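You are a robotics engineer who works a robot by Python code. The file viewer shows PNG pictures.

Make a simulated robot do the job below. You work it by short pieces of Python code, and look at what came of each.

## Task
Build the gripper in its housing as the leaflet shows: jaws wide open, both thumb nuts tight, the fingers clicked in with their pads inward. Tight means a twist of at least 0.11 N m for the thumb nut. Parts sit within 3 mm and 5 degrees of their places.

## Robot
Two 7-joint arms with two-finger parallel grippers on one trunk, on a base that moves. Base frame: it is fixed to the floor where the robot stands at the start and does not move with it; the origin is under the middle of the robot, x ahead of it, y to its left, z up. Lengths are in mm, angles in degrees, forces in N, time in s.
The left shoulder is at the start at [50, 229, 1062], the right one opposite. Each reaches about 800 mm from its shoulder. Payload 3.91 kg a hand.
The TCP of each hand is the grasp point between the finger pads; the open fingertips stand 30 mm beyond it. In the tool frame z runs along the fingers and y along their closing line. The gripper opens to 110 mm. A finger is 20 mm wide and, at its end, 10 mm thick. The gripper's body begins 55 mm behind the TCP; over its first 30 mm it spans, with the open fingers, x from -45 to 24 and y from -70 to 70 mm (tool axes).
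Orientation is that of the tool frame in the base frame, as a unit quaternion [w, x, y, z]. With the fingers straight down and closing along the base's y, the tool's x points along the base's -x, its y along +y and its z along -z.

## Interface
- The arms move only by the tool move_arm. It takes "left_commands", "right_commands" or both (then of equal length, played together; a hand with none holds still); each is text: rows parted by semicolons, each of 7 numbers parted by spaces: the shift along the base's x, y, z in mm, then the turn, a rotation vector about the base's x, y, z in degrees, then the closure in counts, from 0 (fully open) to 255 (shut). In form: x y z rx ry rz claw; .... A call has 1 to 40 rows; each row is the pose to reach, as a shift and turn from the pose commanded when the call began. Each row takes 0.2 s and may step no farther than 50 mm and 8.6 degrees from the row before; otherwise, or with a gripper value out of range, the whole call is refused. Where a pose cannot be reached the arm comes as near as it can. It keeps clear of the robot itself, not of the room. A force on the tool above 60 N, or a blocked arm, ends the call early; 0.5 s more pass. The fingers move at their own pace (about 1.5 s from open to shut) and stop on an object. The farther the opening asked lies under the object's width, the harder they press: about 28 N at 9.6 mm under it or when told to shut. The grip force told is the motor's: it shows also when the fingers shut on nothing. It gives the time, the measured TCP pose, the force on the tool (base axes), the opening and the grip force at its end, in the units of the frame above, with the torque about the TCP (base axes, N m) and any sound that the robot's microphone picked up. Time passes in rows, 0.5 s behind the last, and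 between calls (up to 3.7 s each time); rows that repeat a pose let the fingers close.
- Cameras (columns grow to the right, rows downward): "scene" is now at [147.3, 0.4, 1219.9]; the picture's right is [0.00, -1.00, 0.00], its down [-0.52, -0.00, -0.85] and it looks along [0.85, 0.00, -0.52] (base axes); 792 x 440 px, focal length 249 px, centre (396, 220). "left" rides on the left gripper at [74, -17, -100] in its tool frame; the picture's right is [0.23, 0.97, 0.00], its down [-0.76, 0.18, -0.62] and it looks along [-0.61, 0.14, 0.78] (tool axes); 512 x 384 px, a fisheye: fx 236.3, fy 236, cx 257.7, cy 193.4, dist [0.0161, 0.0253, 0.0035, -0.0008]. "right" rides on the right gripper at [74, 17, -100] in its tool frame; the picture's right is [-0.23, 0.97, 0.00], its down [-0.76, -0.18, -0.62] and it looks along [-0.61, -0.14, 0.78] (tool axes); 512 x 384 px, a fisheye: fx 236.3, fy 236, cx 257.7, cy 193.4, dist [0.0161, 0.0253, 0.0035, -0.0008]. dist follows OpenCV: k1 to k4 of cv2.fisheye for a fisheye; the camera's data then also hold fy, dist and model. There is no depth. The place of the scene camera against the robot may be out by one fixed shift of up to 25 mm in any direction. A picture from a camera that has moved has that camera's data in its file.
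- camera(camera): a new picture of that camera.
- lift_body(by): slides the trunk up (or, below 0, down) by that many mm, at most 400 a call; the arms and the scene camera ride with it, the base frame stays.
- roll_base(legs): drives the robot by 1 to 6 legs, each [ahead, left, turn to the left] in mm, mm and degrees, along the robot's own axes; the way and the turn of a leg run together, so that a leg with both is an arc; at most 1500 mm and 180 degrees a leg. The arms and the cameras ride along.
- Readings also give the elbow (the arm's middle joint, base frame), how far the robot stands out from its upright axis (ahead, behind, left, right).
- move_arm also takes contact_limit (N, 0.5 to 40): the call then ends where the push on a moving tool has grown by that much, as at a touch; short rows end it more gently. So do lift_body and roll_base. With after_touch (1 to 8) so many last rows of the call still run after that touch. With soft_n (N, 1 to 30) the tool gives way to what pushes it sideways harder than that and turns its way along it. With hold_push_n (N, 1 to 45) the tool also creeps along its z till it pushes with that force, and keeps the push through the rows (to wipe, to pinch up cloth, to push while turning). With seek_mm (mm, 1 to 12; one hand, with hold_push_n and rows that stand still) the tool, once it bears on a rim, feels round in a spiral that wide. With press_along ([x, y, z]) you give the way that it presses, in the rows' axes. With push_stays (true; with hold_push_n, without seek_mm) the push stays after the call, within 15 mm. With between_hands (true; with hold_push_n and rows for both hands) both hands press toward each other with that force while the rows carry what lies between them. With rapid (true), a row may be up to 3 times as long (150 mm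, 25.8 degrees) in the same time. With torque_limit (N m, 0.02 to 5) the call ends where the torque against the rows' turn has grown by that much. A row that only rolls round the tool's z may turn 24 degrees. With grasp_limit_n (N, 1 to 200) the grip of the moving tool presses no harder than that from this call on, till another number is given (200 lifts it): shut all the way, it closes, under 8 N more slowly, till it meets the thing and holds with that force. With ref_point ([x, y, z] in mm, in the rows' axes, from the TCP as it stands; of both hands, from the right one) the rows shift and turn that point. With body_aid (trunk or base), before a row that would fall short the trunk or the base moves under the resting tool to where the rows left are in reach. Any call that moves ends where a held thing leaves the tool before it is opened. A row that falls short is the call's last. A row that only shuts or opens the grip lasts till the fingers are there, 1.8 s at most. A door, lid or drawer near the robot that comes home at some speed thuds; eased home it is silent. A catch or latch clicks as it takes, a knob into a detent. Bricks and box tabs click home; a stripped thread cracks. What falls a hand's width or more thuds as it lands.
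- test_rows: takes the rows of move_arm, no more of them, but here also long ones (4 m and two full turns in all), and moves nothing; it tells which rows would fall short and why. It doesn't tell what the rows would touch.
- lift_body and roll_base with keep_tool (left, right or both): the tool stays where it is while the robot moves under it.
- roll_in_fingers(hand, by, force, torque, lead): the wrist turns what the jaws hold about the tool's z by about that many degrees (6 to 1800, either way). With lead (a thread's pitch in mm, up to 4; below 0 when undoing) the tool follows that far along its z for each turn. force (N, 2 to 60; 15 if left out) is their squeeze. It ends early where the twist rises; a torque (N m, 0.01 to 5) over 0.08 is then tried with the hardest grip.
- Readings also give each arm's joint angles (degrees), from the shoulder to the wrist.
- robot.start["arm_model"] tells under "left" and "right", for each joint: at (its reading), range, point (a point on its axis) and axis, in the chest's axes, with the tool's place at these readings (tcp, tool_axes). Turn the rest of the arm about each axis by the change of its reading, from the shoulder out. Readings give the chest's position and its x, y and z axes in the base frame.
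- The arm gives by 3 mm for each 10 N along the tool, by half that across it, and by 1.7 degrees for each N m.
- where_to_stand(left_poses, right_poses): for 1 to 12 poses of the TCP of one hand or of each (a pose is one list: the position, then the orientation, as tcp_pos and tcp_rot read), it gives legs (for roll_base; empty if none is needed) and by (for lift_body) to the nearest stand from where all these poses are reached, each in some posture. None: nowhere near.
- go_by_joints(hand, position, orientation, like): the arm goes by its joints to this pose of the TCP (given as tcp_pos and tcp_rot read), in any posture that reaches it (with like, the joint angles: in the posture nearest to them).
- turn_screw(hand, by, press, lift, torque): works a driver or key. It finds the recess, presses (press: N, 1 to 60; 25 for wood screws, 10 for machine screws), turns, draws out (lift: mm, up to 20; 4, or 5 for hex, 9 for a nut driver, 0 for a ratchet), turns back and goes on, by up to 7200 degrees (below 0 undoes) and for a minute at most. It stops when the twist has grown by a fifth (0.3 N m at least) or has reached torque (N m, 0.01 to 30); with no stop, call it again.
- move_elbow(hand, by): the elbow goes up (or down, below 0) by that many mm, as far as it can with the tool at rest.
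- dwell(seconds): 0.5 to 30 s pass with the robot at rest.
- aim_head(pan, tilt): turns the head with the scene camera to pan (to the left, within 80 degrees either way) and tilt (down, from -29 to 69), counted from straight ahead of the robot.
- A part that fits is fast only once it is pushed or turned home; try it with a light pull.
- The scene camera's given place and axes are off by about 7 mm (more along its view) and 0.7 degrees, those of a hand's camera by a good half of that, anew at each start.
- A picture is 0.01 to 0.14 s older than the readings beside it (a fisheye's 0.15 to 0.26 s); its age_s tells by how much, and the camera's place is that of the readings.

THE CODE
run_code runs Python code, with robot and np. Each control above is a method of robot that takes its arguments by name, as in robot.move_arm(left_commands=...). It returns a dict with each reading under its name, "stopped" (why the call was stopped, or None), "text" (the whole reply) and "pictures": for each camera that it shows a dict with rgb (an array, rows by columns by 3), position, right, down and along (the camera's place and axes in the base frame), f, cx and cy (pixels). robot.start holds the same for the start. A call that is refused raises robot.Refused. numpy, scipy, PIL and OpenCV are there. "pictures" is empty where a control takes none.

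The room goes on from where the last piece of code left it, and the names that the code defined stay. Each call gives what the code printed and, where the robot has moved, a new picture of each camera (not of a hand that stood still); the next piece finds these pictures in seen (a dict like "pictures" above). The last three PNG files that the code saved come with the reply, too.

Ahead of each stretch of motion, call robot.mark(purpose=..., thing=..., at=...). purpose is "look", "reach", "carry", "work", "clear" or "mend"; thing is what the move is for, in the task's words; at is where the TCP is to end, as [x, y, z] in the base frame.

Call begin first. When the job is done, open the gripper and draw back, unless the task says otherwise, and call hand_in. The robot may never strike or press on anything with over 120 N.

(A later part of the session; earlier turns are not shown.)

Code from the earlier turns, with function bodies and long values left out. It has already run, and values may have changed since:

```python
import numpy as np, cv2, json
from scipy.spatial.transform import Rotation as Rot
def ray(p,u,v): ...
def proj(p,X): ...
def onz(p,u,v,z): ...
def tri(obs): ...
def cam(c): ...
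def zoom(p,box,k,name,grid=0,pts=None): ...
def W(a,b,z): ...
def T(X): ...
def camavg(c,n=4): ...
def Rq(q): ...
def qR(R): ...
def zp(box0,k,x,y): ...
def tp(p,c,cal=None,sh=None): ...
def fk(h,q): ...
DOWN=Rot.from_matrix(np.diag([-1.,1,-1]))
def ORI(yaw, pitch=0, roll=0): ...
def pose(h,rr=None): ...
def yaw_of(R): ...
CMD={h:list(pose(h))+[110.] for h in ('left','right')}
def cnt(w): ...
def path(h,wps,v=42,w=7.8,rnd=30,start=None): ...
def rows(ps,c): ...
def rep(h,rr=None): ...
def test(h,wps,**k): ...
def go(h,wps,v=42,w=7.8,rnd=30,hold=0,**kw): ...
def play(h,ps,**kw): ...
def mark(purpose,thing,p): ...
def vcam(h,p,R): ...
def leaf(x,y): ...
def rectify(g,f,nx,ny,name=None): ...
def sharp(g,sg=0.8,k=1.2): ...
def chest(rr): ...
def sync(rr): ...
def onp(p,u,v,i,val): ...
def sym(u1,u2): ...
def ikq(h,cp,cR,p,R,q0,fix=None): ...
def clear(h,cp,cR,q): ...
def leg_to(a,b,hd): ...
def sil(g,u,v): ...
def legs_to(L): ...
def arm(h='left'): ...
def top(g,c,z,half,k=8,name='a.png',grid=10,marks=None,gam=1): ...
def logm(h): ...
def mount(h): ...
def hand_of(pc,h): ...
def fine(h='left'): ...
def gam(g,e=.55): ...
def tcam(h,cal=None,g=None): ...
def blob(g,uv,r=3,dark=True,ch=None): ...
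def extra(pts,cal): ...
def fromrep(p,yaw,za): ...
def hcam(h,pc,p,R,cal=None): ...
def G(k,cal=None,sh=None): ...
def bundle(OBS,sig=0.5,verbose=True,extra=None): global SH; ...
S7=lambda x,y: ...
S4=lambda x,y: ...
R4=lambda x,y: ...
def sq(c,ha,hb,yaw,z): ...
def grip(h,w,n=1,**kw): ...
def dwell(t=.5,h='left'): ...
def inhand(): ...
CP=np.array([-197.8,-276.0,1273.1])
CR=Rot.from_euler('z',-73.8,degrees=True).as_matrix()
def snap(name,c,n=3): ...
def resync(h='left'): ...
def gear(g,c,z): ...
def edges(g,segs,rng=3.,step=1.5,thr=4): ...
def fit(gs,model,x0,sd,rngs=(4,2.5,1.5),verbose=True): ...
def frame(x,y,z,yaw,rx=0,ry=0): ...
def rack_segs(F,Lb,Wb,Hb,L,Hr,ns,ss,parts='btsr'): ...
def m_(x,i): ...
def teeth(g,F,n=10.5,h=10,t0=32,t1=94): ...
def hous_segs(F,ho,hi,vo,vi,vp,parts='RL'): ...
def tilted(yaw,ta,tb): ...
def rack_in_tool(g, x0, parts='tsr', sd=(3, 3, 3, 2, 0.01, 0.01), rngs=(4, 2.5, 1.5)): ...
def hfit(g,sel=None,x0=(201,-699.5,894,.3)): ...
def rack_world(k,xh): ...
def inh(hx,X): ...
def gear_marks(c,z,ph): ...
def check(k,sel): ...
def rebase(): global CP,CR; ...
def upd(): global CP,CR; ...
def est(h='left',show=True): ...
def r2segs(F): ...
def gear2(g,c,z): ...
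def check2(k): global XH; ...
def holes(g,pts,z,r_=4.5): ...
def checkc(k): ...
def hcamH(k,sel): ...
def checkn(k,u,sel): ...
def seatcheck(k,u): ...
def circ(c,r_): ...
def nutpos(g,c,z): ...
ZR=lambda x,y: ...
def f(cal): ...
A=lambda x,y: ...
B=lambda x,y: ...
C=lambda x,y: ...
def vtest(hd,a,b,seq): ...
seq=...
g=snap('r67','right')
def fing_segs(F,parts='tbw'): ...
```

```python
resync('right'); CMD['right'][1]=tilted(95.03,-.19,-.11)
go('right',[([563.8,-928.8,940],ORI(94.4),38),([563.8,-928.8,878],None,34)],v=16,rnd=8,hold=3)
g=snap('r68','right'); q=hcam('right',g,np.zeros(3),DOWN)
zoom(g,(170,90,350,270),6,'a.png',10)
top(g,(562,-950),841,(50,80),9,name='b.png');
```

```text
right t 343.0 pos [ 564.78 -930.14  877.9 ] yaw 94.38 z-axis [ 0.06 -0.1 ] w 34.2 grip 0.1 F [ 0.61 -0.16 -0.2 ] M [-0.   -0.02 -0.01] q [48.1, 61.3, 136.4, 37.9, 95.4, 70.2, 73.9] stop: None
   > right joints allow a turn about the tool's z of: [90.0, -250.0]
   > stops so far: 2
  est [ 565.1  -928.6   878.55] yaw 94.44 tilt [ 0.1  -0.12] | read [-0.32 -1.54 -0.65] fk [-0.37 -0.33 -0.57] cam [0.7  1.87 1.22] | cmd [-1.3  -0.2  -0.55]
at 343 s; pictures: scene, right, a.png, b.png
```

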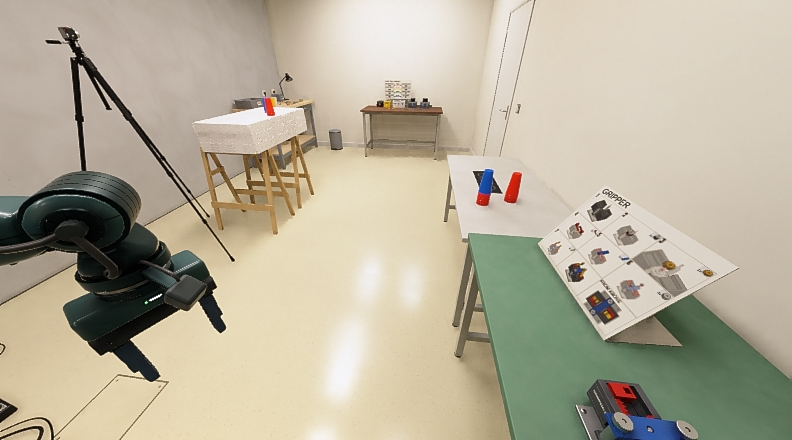

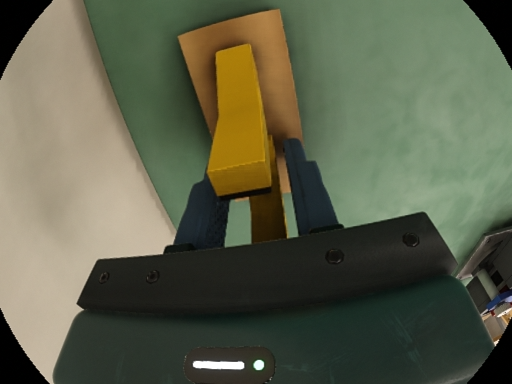

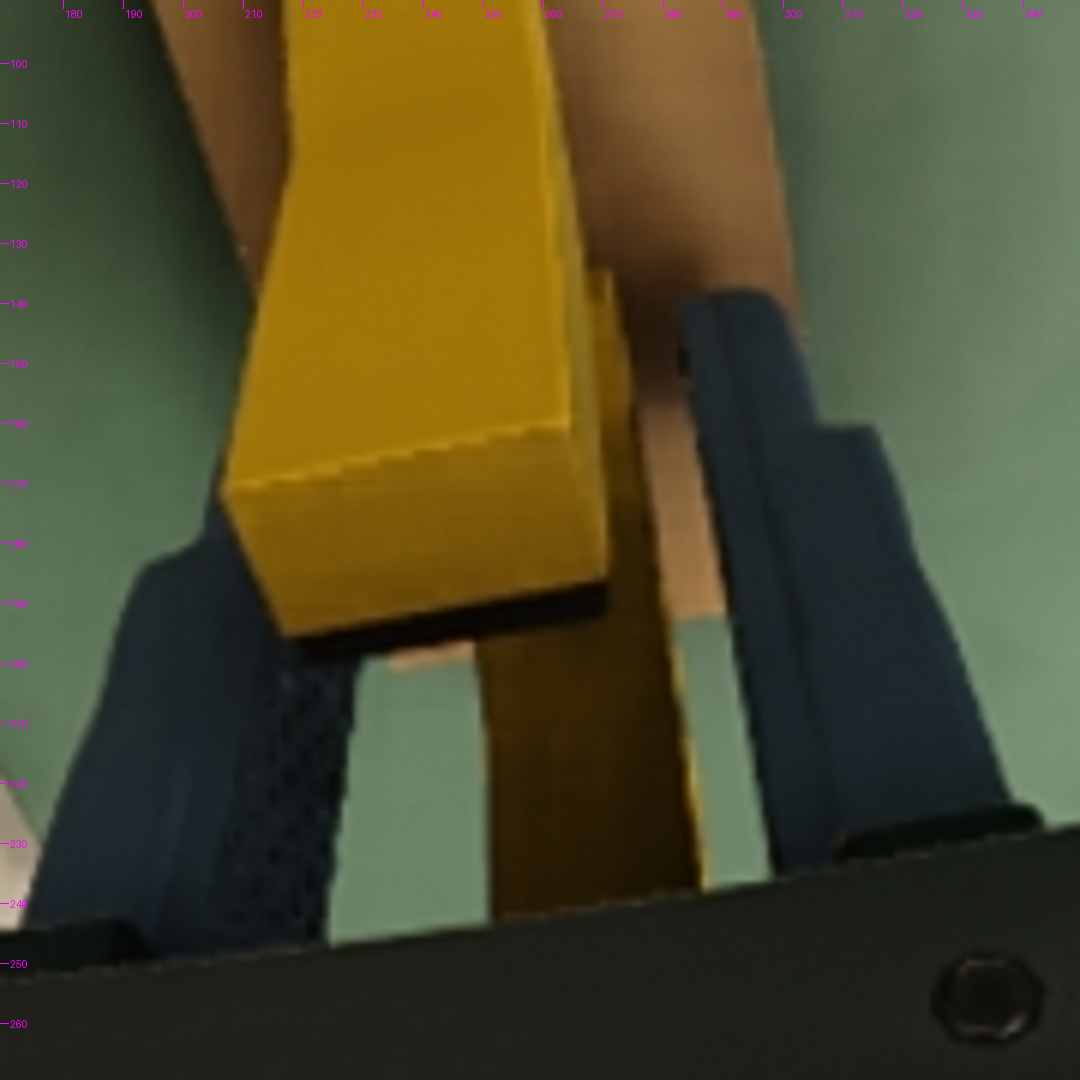

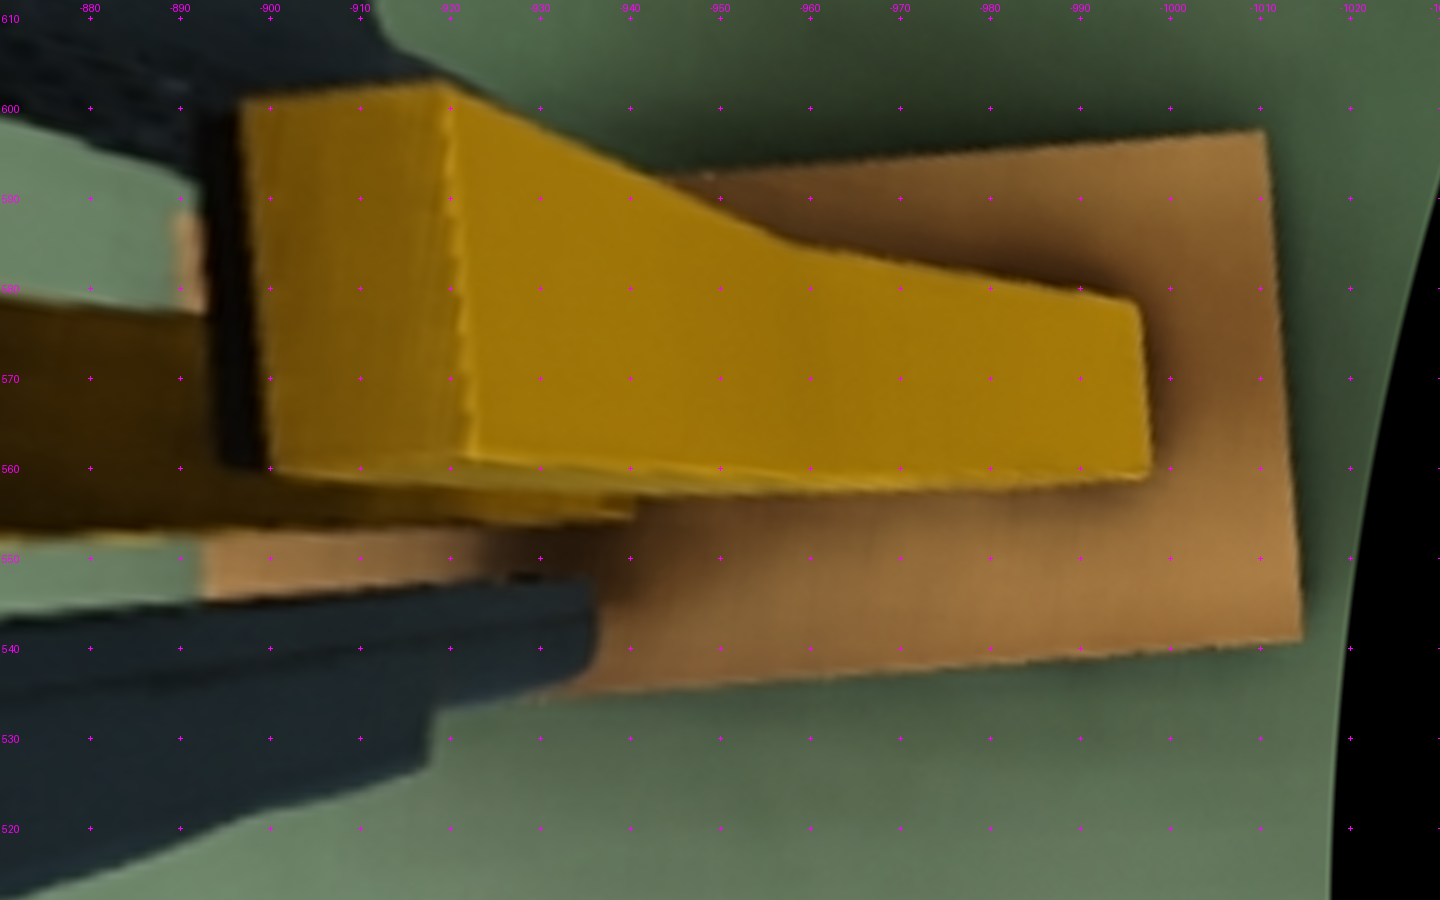

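```python
c=CMD['right'][0]+[-1.3,0,-.5]; R=CMD['right'][1]
play('right',[(c,R,31),(c,R,28),(c,R,0),(c,R,0)])
snap('r69','right')
mark('carry','finger',[201,-648,945])
play('right',[(c+[0,0,z],R,0) for z in (2,5,9,14,19,24,29,34,38,40,40)],contact_limit=8)
g=snap('r70','right'); top(g,(562,-950),841,(50,80),9,name='b.png');
```

```text
right t 344.3 pos [ 564.94 -929.89  876.4 ] yaw 94.38 z-axis [ 0.06 -0.1 ] w 17.5 grip 27.8 F [ 0.34 -0.58  0.5 ] M [-0.01  0.03 -0.01] q [48.9, 60.8, 136.0, 39.2, 95.5, 70.1, 73.2] stop: None
   > right joints allow a turn about the tool's z of: [90.0, -250.0]
   > stops so far: 2
  est [ 563.08 -928.7   877.37] yaw 94.47 tilt [ 0.07 -0.11] | read [ 1.86 -1.19 -0.97] fk [-1.01 -0.55 -0.54] cam [-0.85  1.74  1.51] | cmd [-0.58 -0.1   0.13]
right t 346.7 pos [ 561.82 -928.83  917.2 ] yaw 94.58 z-axis [0. 0.] w 17.5 grip 27.7 F [-0.31  0.08  0.1 ] M [ 0.04 -0.01  0.04] q [55.4, 58.2, 122.6, 47.7, 101.6, 76.7, 69.6] stop: None
   > right joints allow a turn about the tool's z of: [100.0, -250.0]
   > stops so far: 2
  est [ 561.65 -928.38  917.8 ] yaw 94.50 tilt [ 0.08 -0.06] | read [ 0.17 -0.45 -0.6 ] fk [-0.97 -0.53 -0.94] cam [0.8  0.98 1.53] | cmd [ 0.85 -0.42 -0.3 ]
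at 347 s; pictures: scene, right, b.png
```

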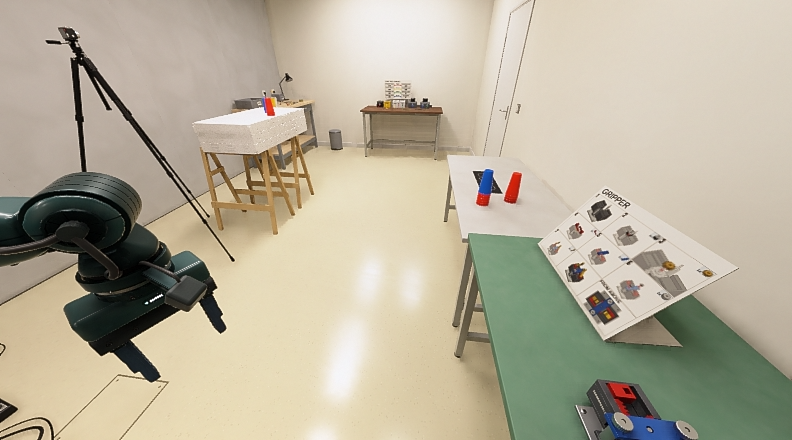

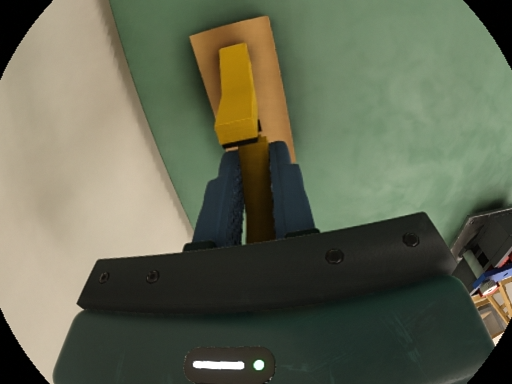

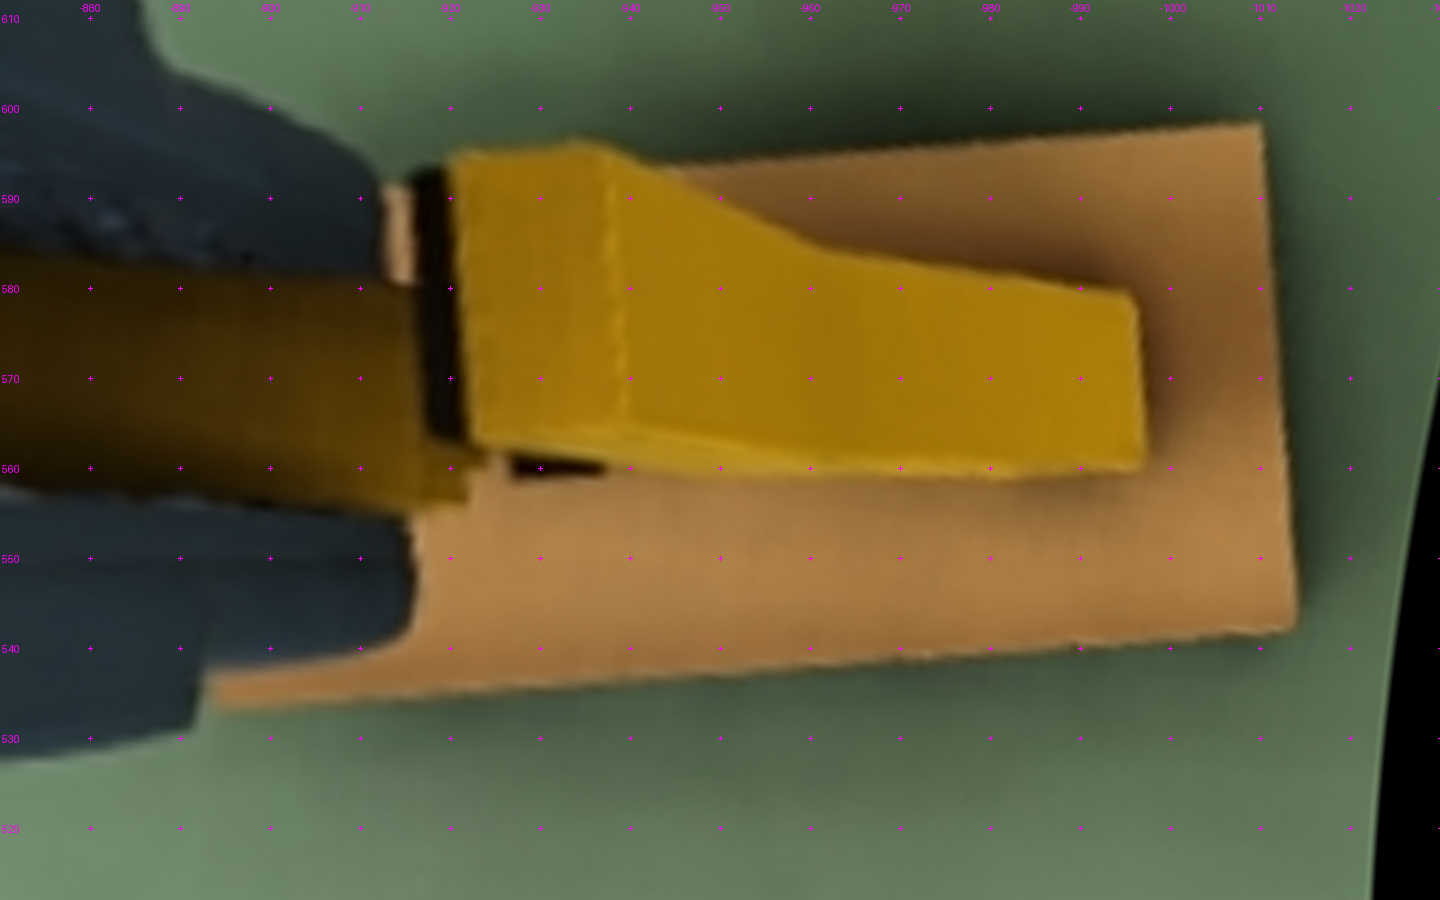

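```python
c=CMD['right'][0].copy()
wp=[([c[0],c[1],1025],None,None),([440,-835,1035],ORI(153),None),([320,-740,1035],ORI(212),None),([201,-646.4,1025],ORI(270.3),None),([201,-646.4,976],None,None)]
test('right',wp,v=26,rnd=25)
go('right',wp,v=26,rnd=25,hold=4)
g=snap('r71','right'); snap('s71','scene')
top(g,(201,-660),909,(55,75),9,gam=.8)
zoom(gam(g,.7),(215,105,305,175),12,'b.png',5)
```

```text
30 every row is in reach
right t 353.6 pos [ 204.38 -646.48  977.2 ] yaw -89.77 z-axis [-0.3  -0.17] w 17.4 grip 28.7 F [-0.25 -0.2  -0.4 ] M [0.02 0.03 0.  ] q [67.3, -16.2, 83.6, 99.3, 111.4, 93.5, -75.0] stop: None
   > right joints allow a turn about the tool's z of: [250.0, -110.0]
   > stops so far: 2
  est [ 203.84 -646.79  977.74] yaw -89.87 tilt [-0.29 -0.15] | read [ 0.54  0.3  -0.54] fk [-1.23 -0.34 -0.4 ] cam [0.69 0.04 0.94] | cmd [-2.84  0.39 -1.74]
at 354 s; pictures: scene, right, a.png, b.png
```

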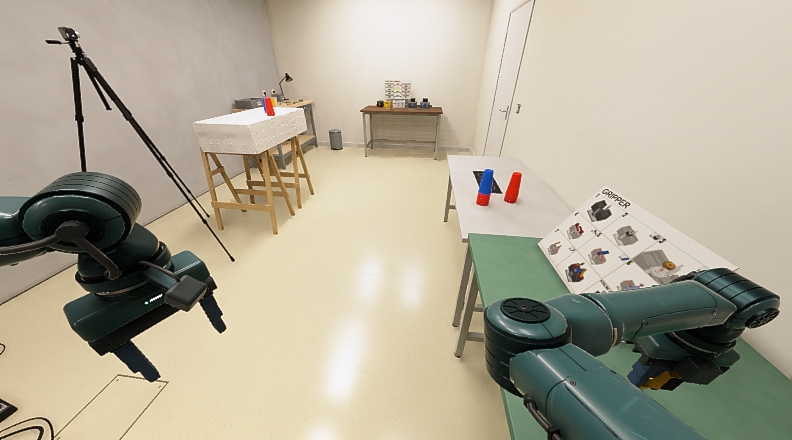

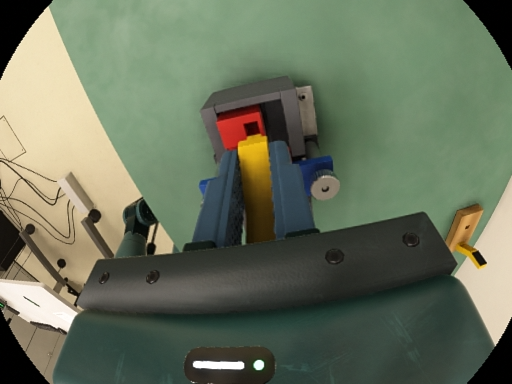

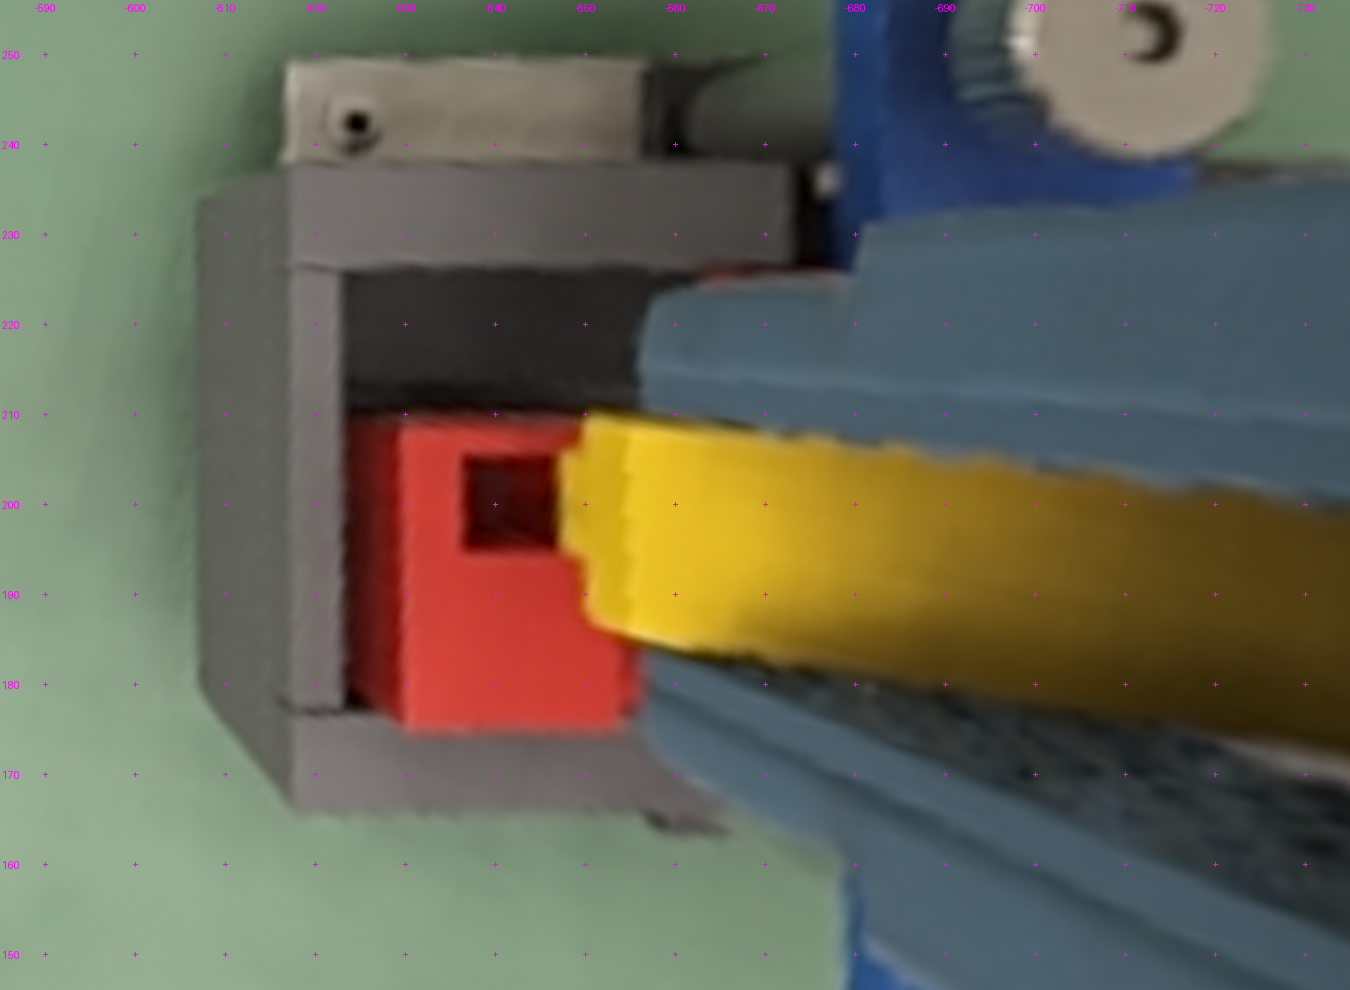

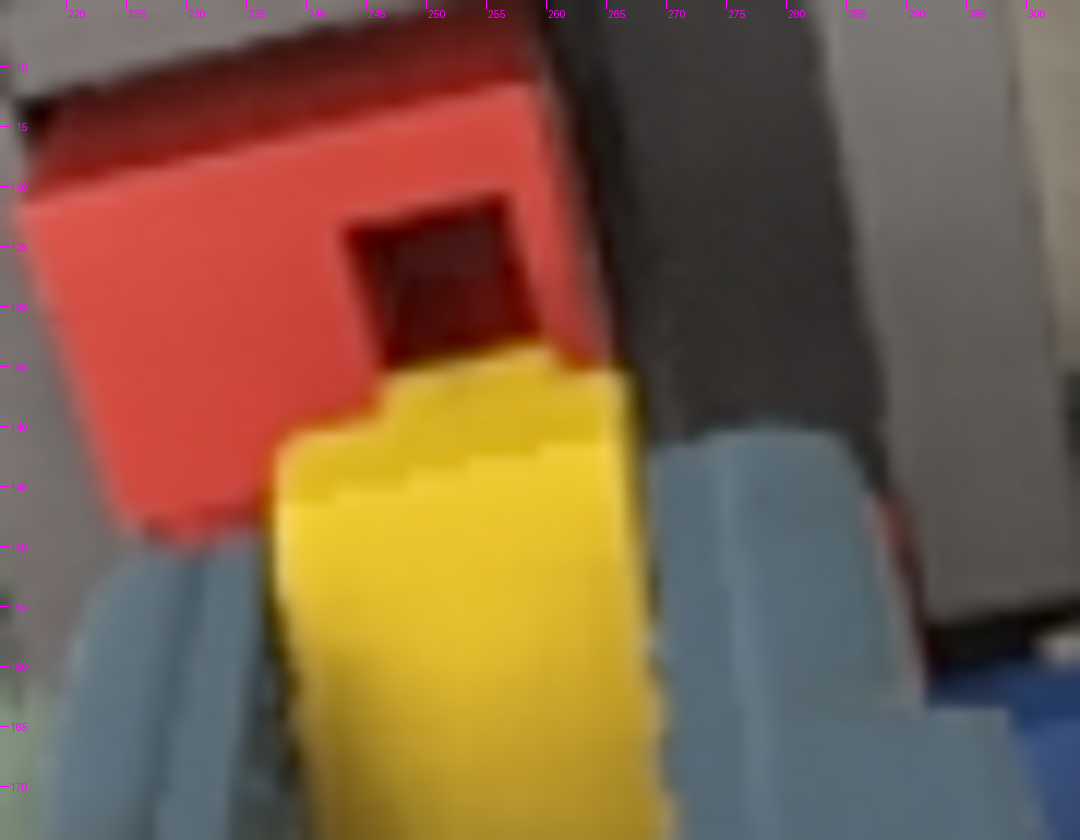

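```python
import inspect
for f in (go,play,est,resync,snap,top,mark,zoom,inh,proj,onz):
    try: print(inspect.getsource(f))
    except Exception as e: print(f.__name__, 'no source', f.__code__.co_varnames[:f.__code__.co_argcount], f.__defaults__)
print(est('right')); print(CMD['right'])
g=snap('r72','right')
from PIL import Image
Image.fromarray(g['rgb']).resize((1024,768),Image.BICUBIC).save('a.png')
top(g,(201,-645),909,30,14,name='b.png')
```

```text
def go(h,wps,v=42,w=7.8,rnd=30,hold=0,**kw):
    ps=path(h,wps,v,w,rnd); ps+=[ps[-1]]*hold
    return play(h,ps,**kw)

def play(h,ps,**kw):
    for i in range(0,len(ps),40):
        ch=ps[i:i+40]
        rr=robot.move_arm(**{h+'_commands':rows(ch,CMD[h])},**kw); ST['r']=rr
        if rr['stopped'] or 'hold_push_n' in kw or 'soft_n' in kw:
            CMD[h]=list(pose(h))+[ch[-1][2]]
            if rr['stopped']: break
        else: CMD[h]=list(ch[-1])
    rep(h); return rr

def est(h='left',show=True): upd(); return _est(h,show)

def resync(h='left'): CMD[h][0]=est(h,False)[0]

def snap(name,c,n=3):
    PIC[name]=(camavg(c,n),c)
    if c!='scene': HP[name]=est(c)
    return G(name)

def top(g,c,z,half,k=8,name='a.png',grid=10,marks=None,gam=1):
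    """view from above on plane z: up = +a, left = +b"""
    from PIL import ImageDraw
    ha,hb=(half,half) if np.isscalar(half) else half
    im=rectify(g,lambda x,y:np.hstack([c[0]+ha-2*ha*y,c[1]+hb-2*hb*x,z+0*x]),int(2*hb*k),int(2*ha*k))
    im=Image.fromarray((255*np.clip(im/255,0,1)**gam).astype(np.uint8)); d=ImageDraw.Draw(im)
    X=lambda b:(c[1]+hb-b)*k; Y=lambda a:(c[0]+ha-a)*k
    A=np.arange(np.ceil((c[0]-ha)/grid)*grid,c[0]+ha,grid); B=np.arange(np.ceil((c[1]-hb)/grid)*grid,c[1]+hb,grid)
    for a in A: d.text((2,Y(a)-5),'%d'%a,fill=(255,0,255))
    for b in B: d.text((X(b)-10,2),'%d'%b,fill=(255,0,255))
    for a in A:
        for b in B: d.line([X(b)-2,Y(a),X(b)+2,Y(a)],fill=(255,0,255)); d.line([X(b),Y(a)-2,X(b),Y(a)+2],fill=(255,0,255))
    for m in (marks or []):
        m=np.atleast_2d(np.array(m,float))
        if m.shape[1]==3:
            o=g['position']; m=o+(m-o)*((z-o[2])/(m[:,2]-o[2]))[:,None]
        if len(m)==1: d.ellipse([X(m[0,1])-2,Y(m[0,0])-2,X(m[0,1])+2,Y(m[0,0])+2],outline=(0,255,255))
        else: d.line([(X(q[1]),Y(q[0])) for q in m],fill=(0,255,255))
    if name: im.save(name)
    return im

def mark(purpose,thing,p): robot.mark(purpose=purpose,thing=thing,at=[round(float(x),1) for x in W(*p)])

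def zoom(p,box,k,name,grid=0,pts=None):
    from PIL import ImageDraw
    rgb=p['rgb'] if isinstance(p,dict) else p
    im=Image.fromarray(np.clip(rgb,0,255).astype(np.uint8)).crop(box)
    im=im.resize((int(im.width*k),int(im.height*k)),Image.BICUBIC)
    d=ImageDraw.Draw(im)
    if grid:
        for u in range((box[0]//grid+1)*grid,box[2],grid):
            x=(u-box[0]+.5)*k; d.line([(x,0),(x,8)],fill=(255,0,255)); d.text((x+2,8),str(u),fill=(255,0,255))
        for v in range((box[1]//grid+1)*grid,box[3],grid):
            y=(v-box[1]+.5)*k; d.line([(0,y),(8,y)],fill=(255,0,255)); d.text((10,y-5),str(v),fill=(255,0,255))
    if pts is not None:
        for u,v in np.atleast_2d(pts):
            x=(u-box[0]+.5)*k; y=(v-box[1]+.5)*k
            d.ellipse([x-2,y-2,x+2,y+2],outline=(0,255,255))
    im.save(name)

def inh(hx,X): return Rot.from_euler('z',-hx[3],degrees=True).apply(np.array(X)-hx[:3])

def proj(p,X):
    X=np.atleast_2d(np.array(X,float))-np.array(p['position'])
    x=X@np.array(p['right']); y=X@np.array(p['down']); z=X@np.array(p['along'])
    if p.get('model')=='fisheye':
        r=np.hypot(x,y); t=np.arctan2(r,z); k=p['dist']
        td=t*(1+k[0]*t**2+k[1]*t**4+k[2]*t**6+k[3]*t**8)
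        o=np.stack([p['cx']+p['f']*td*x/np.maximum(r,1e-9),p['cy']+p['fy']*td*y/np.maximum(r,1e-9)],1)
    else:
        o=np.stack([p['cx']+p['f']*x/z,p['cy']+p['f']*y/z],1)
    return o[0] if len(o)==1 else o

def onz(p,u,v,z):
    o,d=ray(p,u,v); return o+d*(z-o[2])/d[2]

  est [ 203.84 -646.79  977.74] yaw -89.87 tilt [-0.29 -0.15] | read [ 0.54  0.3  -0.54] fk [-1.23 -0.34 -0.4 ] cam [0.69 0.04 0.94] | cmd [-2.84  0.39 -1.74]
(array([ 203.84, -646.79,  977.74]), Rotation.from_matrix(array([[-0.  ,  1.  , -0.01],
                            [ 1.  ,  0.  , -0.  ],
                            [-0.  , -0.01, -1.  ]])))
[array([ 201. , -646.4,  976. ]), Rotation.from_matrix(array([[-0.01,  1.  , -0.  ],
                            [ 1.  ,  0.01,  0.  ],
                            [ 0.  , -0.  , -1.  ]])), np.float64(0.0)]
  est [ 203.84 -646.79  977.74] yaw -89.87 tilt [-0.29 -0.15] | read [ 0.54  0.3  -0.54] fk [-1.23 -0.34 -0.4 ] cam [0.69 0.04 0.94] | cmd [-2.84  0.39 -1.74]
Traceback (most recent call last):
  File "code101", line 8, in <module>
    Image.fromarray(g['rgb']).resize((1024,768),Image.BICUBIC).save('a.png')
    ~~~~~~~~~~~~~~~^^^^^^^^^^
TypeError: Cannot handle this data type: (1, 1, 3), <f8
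at 354 s; pictures: none, as the robot has not moved
```

```python
zoom(g,(0,0,512,384),2,'a.png',grid=20)
top(g,(201,-645),909,30,14,name='b.png')
print(g['position'])
gs=snap('s72','scene'); zoom(gs,(0,0,792,440),1.5,'c.png',grid=50)
```

```text
[ 221.61 -573.37 1077.5 ]
at 354 s; pictures: a.png, b.png, c.png
```

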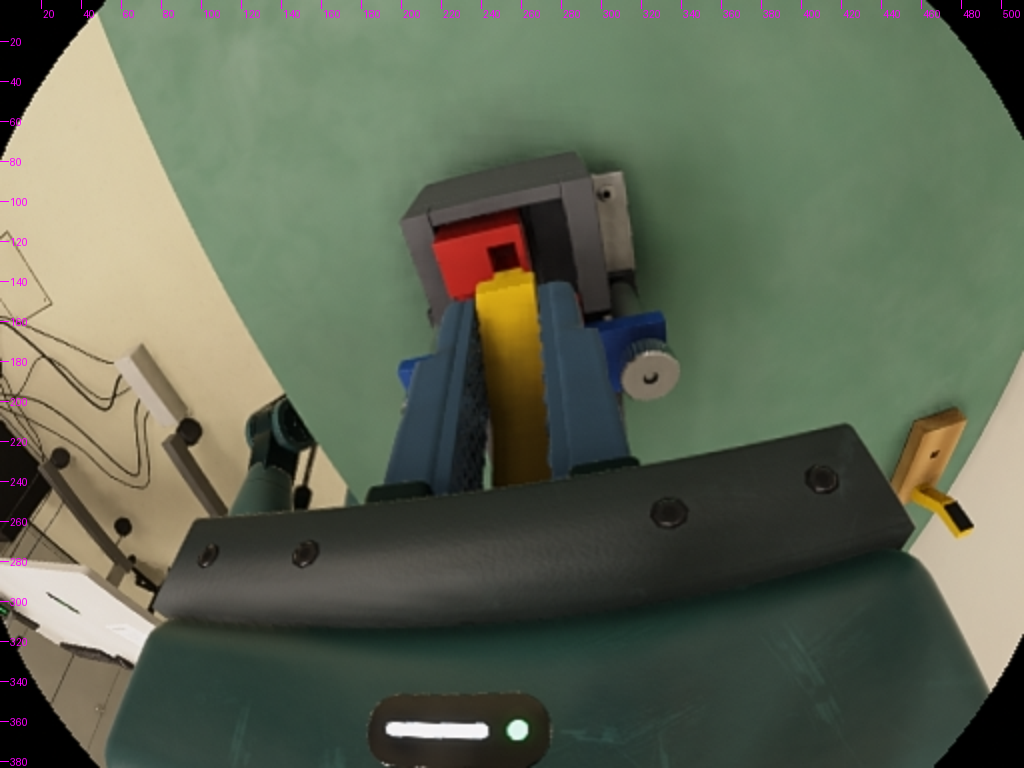

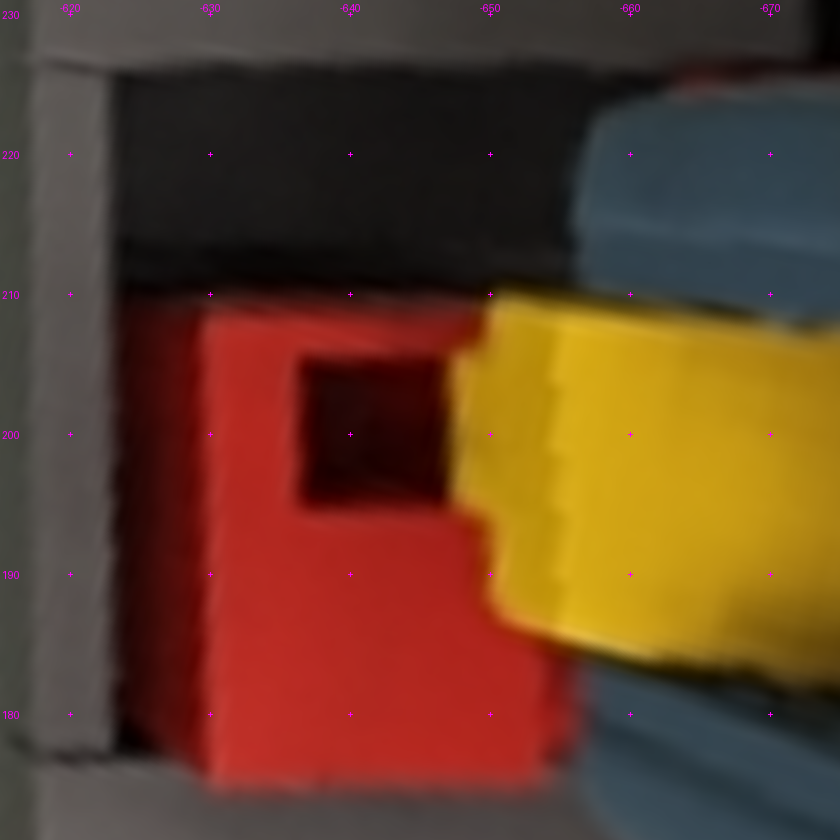

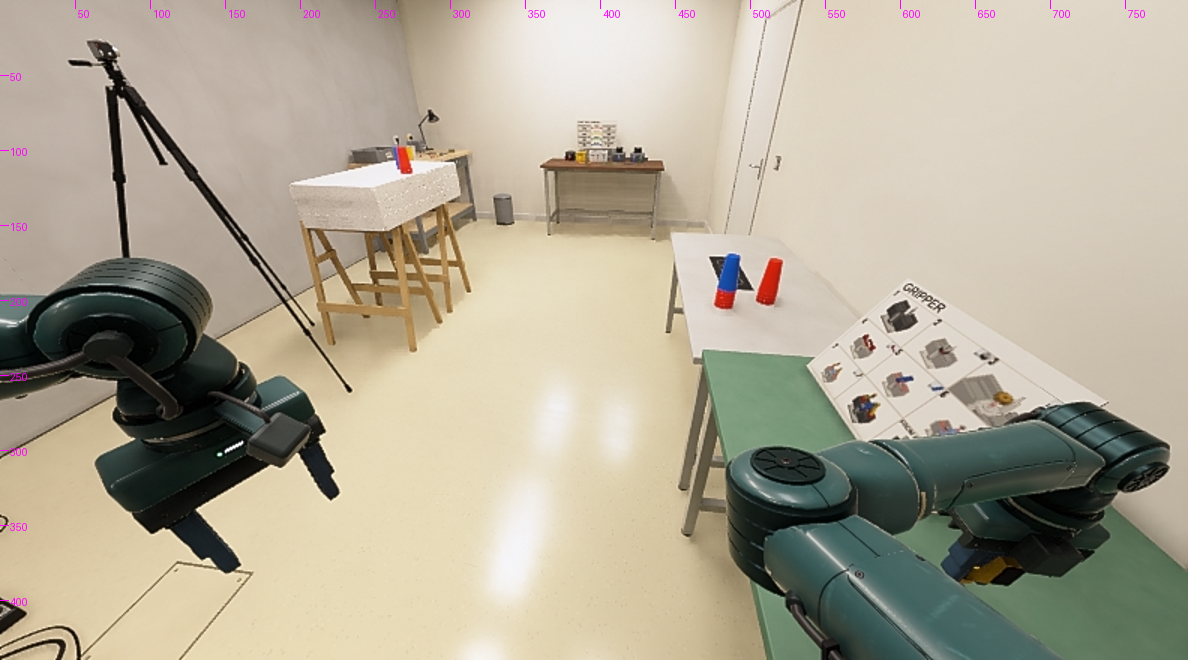

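```python
mark('carry','finger',(200.5,-645.6,945.4))
p=CMD['right'][0]
go('right',[(p+np.array([-3.1,1.3,-13]),None,None)],v=6,hold=3,contact_limit=6)
g=snap('r73','right')
top(g,(201,-645),909,20,22,name='b.png',grid=5)
zoom(g,(200,90,300,170),10,'a.png',grid=10)
print(g['position'])
```

```text
right t 355.4 pos [ 199.08 -644.74  962.2 ] yaw -89.93 z-axis [-0.2  -0.11] w 17.4 grip 27.9 F [-1.03  0.07 -0.9 ] M [ 0.03  0.04 -0.01] q [66.2, -16.8, 84.6, 98.4, 112.7, 91.9, -73.9] stop: None
   > right joints allow a turn about the tool's z of: [250.0, -110.0]
   > stops so far: 2
  est [ 198.91 -644.77  963.16] yaw -89.90 tilt [-0.28 -0.13] | read [ 0.18  0.03 -0.96] fk [-1.01 -0.45 -0.32] cam [0.83 0.42 1.29] | cmd [-1.01 -0.33 -0.16]
[ 216.69 -571.38 1062.95]
at 355 s; pictures: scene, right, b.png, a.png
```

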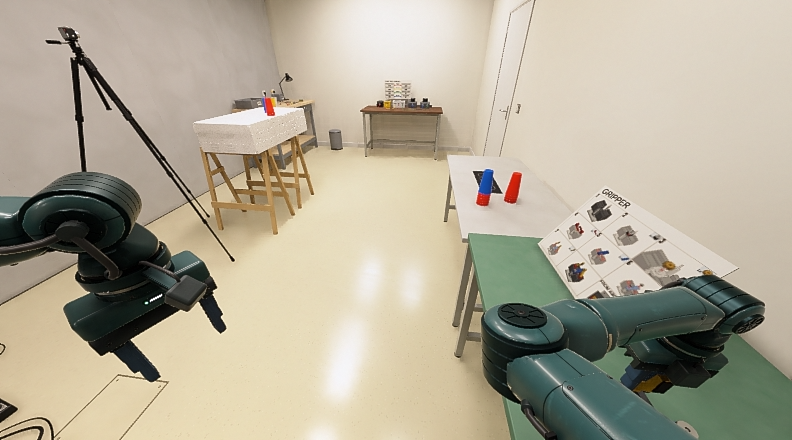

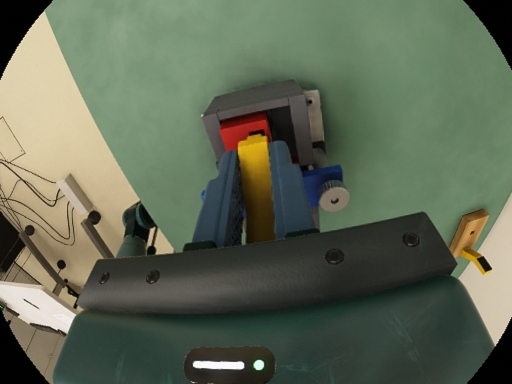

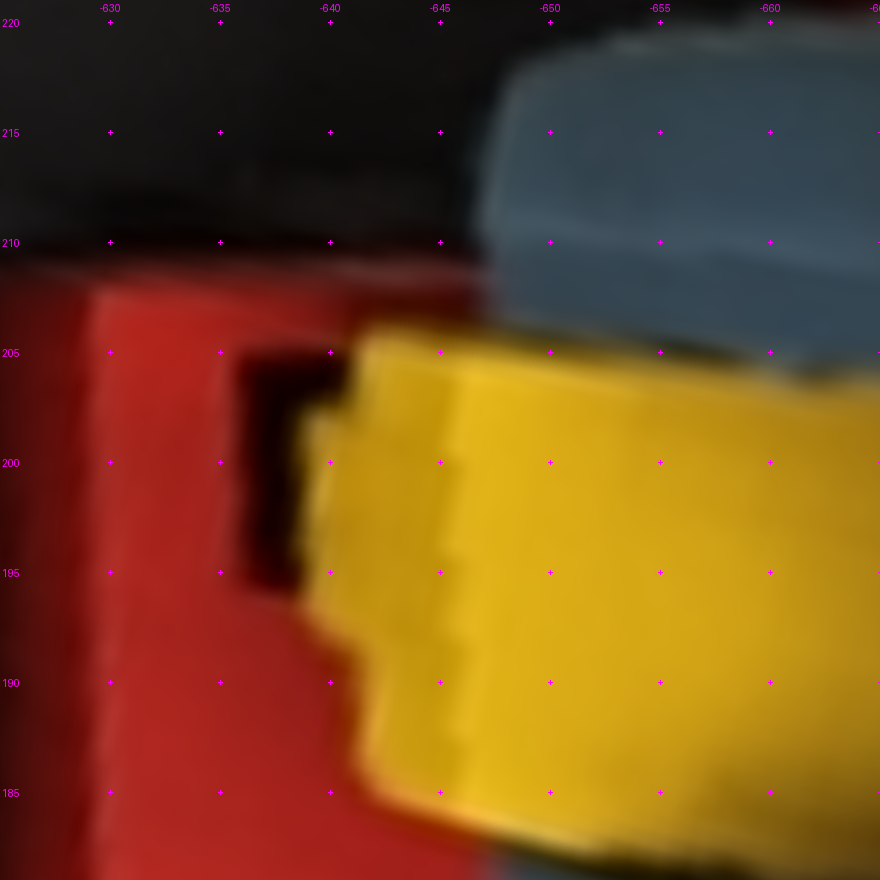

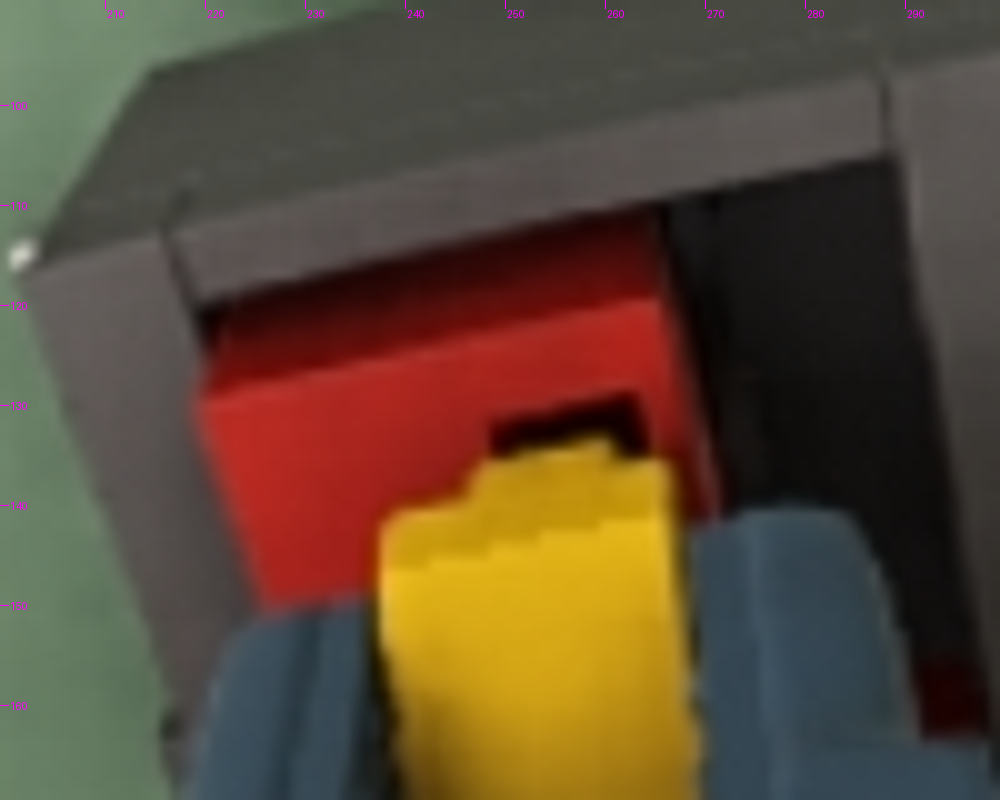

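```python
p=CMD['right'][0].copy(); R=CMD['right'][1]
d=np.array([1.6,0.4,0])
ps=[(p+d*0.7,R,0),(p+d+[0,0,-0.7],R,0)]+[(p+d+[0,0,-z],R,0) for z in (2,3.5,5,6.5,8,9.5)]+[(p+d+[0,0,-9.5],R,0)]*2
r=play('right',ps,contact_limit=5)
print(r['text'][-400:])
g=snap('r74','right')
top(g,(201,-645),909,20,22,name='b.png',grid=5)
zoom(g,(200,90,300,170),10,'a.png',grid=10)
```

```text
right t 357.6 pos [ 200.29 -645.99  953.2 ] yaw -90.03 z-axis [ 0.05 -0.1 ] w 17.4 grip 27.9 F [ 2.15 -0.91  1.4 ] M [-0.04 -0.09  0.02] q [65.4, -16.7, 85.1, 97.5, 113.4, 90.8, -73.3] stop: None
   > right joints allow a turn about the tool's z of: [250.0, -120.0]
   > stops so far: 2
_elbow: [773.5, -861.9, 1151.7]
right joints allow a turn about the tool's z of: [250.0, -120.0]
trunk travel left (down, up): [-493.0, 10.0]
robot x, y, heading: [856.0, -1213.0, 129.3]
stands out: [496.0, 295.0, 573.0, 510.0]
chest position: [855.3, -1214.9, 1273.0]
chest axes: [[-0.6329, 0.7743, 0.0002], [-0.7743, -0.6329, 0.0002], [0.0002, 0.0, 1.0]]
head pan, tilt: [0.2, 31.6]
stops so far: 2
  est [ 199.61 -644.9   954.46] yaw -89.98 tilt [-0.04 -0.18] | read [ 0.68 -1.09 -1.26] fk [-1.19  0.3  -0.73] cam [0.51 0.8  1.99] | cmd [-0.11  0.2  -0.96]
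at 358 s; pictures: scene, right, b.png, a.png
```

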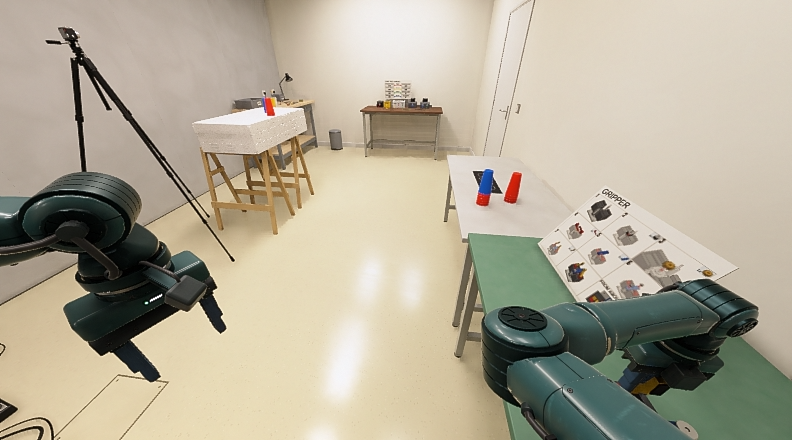

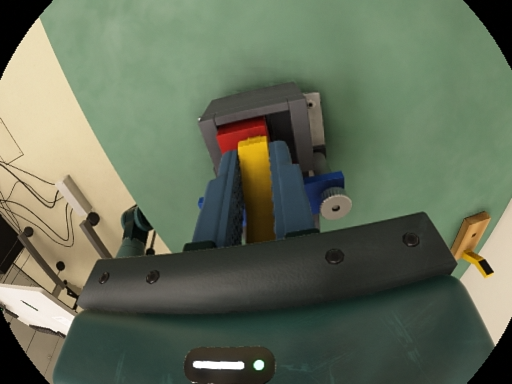

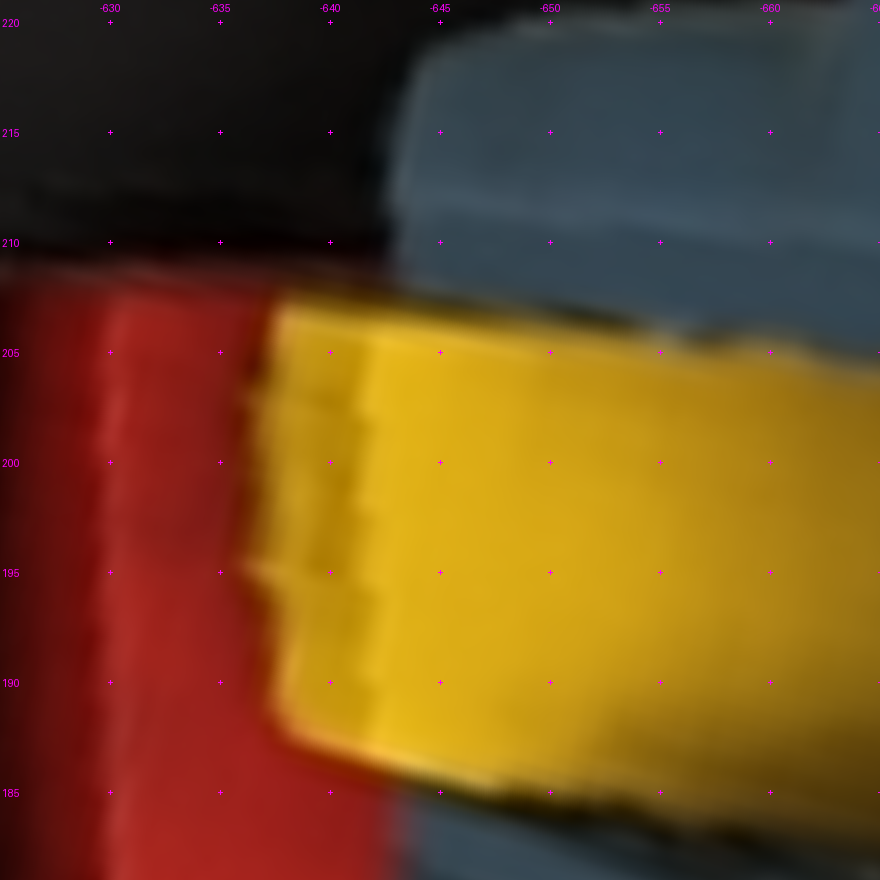

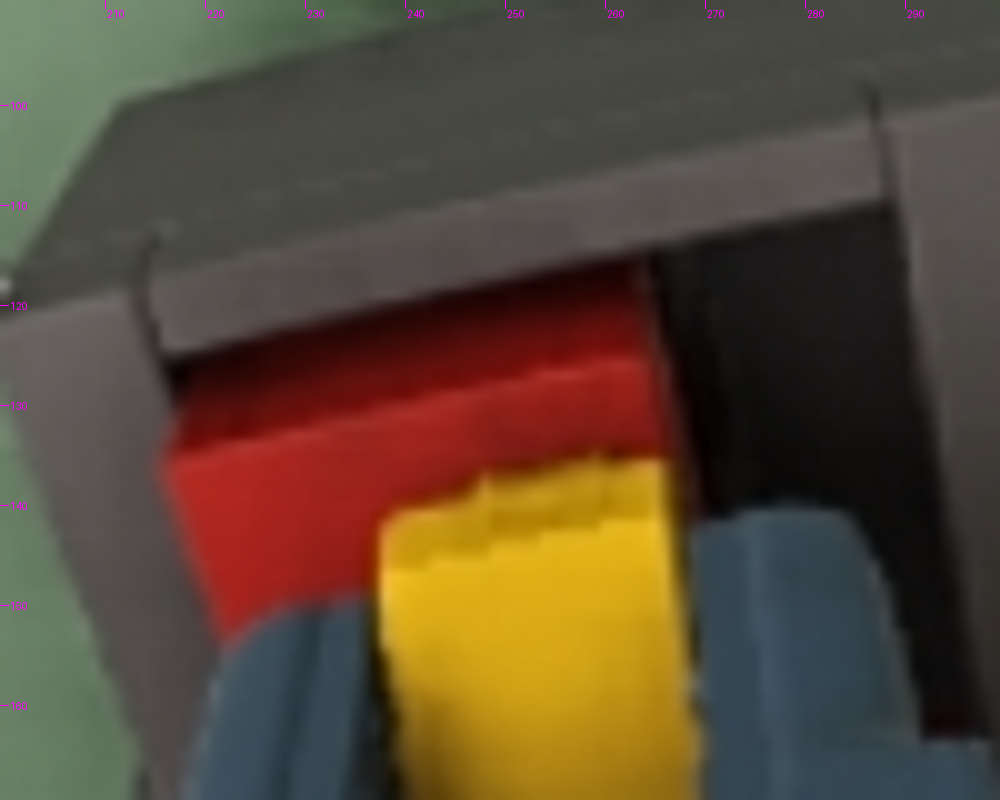

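```python
mark('work','finger',(200,-645,945))
p=CMD['right'][0].copy(); R=CMD['right'][1]
d=np.array([0.5,0,0])
ps=[(p+d+[0,0,-z],R,0) for z in (1.5,3,4.5,5.5,6.5,7.5,8.5,9.5,10.5,11.5,12.5,13.5,14.5)]
ps+=[ps[-1]]*2
r=play('right',ps,contact_limit=20)
print(r['text'][:900])
g=snap('r75','right')
top(g,(201,-645),909,20,22,name='b.png',grid=5)
zoom(g,(200,90,300,170),10,'a.png',grid=10)
```

```text
right t 360.8 pos [ 201.06 -645.18  944.7 ] yaw -89.93 z-axis [-0.35 -0.32] w 17.4 grip 28.1 F [-0.5   0.33 12.7 ] M [-0.25  0.13  0.04] q [64.6, -16.1, 85.8, 96.4, 114.3, 90.1, -73.1] stop: None
   > right joints allow a turn about the tool's z of: [250.0, -120.0]
   > heard: snap
   > stops so far: 2
t: 360.8
left_tcp_pos: [420.1, -1107.9, 1118.7]
left_tcp_rot: [-0.001, 0.998, 0.057, 0.0]
left_wrist_force: [0.1, 0.3, 0.4]
left_mean force: [-0.19, -0.13, 0.01]
left_moment: [-0.01, -0.01, 0.01]
left_gripper_width: 69.6
left_grasp_force: 0.0
left_joint angles: [100.8, 68.7, -94.8, 125.9, -83.7, 91.8, -65.8]
left_elbow: [343.8, -1400.3, 1296.2]
right_tcp_pos: [955.2, -621.5, 944.7]
right_tcp_rot: [0.001, 0.478, 0.878, -0.004]
right_wrist_force: [-0.6, 0.0, 12.7]
right_mean force: [-0.82, 0.28, 12.63]
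right_moment: [-0.28, -0.03, 0.04]
right_gripper_width: 17.4
right_grasp_force: 28.1
right_joint angles: [64.6, -16.1, 85.8, 96.4, 114.3, 90.1, -73.1]
right_elbow: [775.8, -858.3, 1145.2]
right joints allow a turn about the tool's z of: [250.0, -120.0]
trunk travel left (down, up): [-493.0, 10.0]
robot x, y, heading: [855.9, -1213.0, 129.3]
stands out: [495.0, 295.0, 574.0, 511.0]
chest posi
  est [ 200.7  -644.67  945.28] yaw -89.96 tilt [-0.32 -0.34] | read [ 0.36 -0.51 -0.58] fk [-0.3  -0.55 -1.38] cam [-0.05  1.06  1.96] | cmd [-0.7  -0.03 -6.28]
at 361 s; pictures: scene, right, b.png, a.png
```

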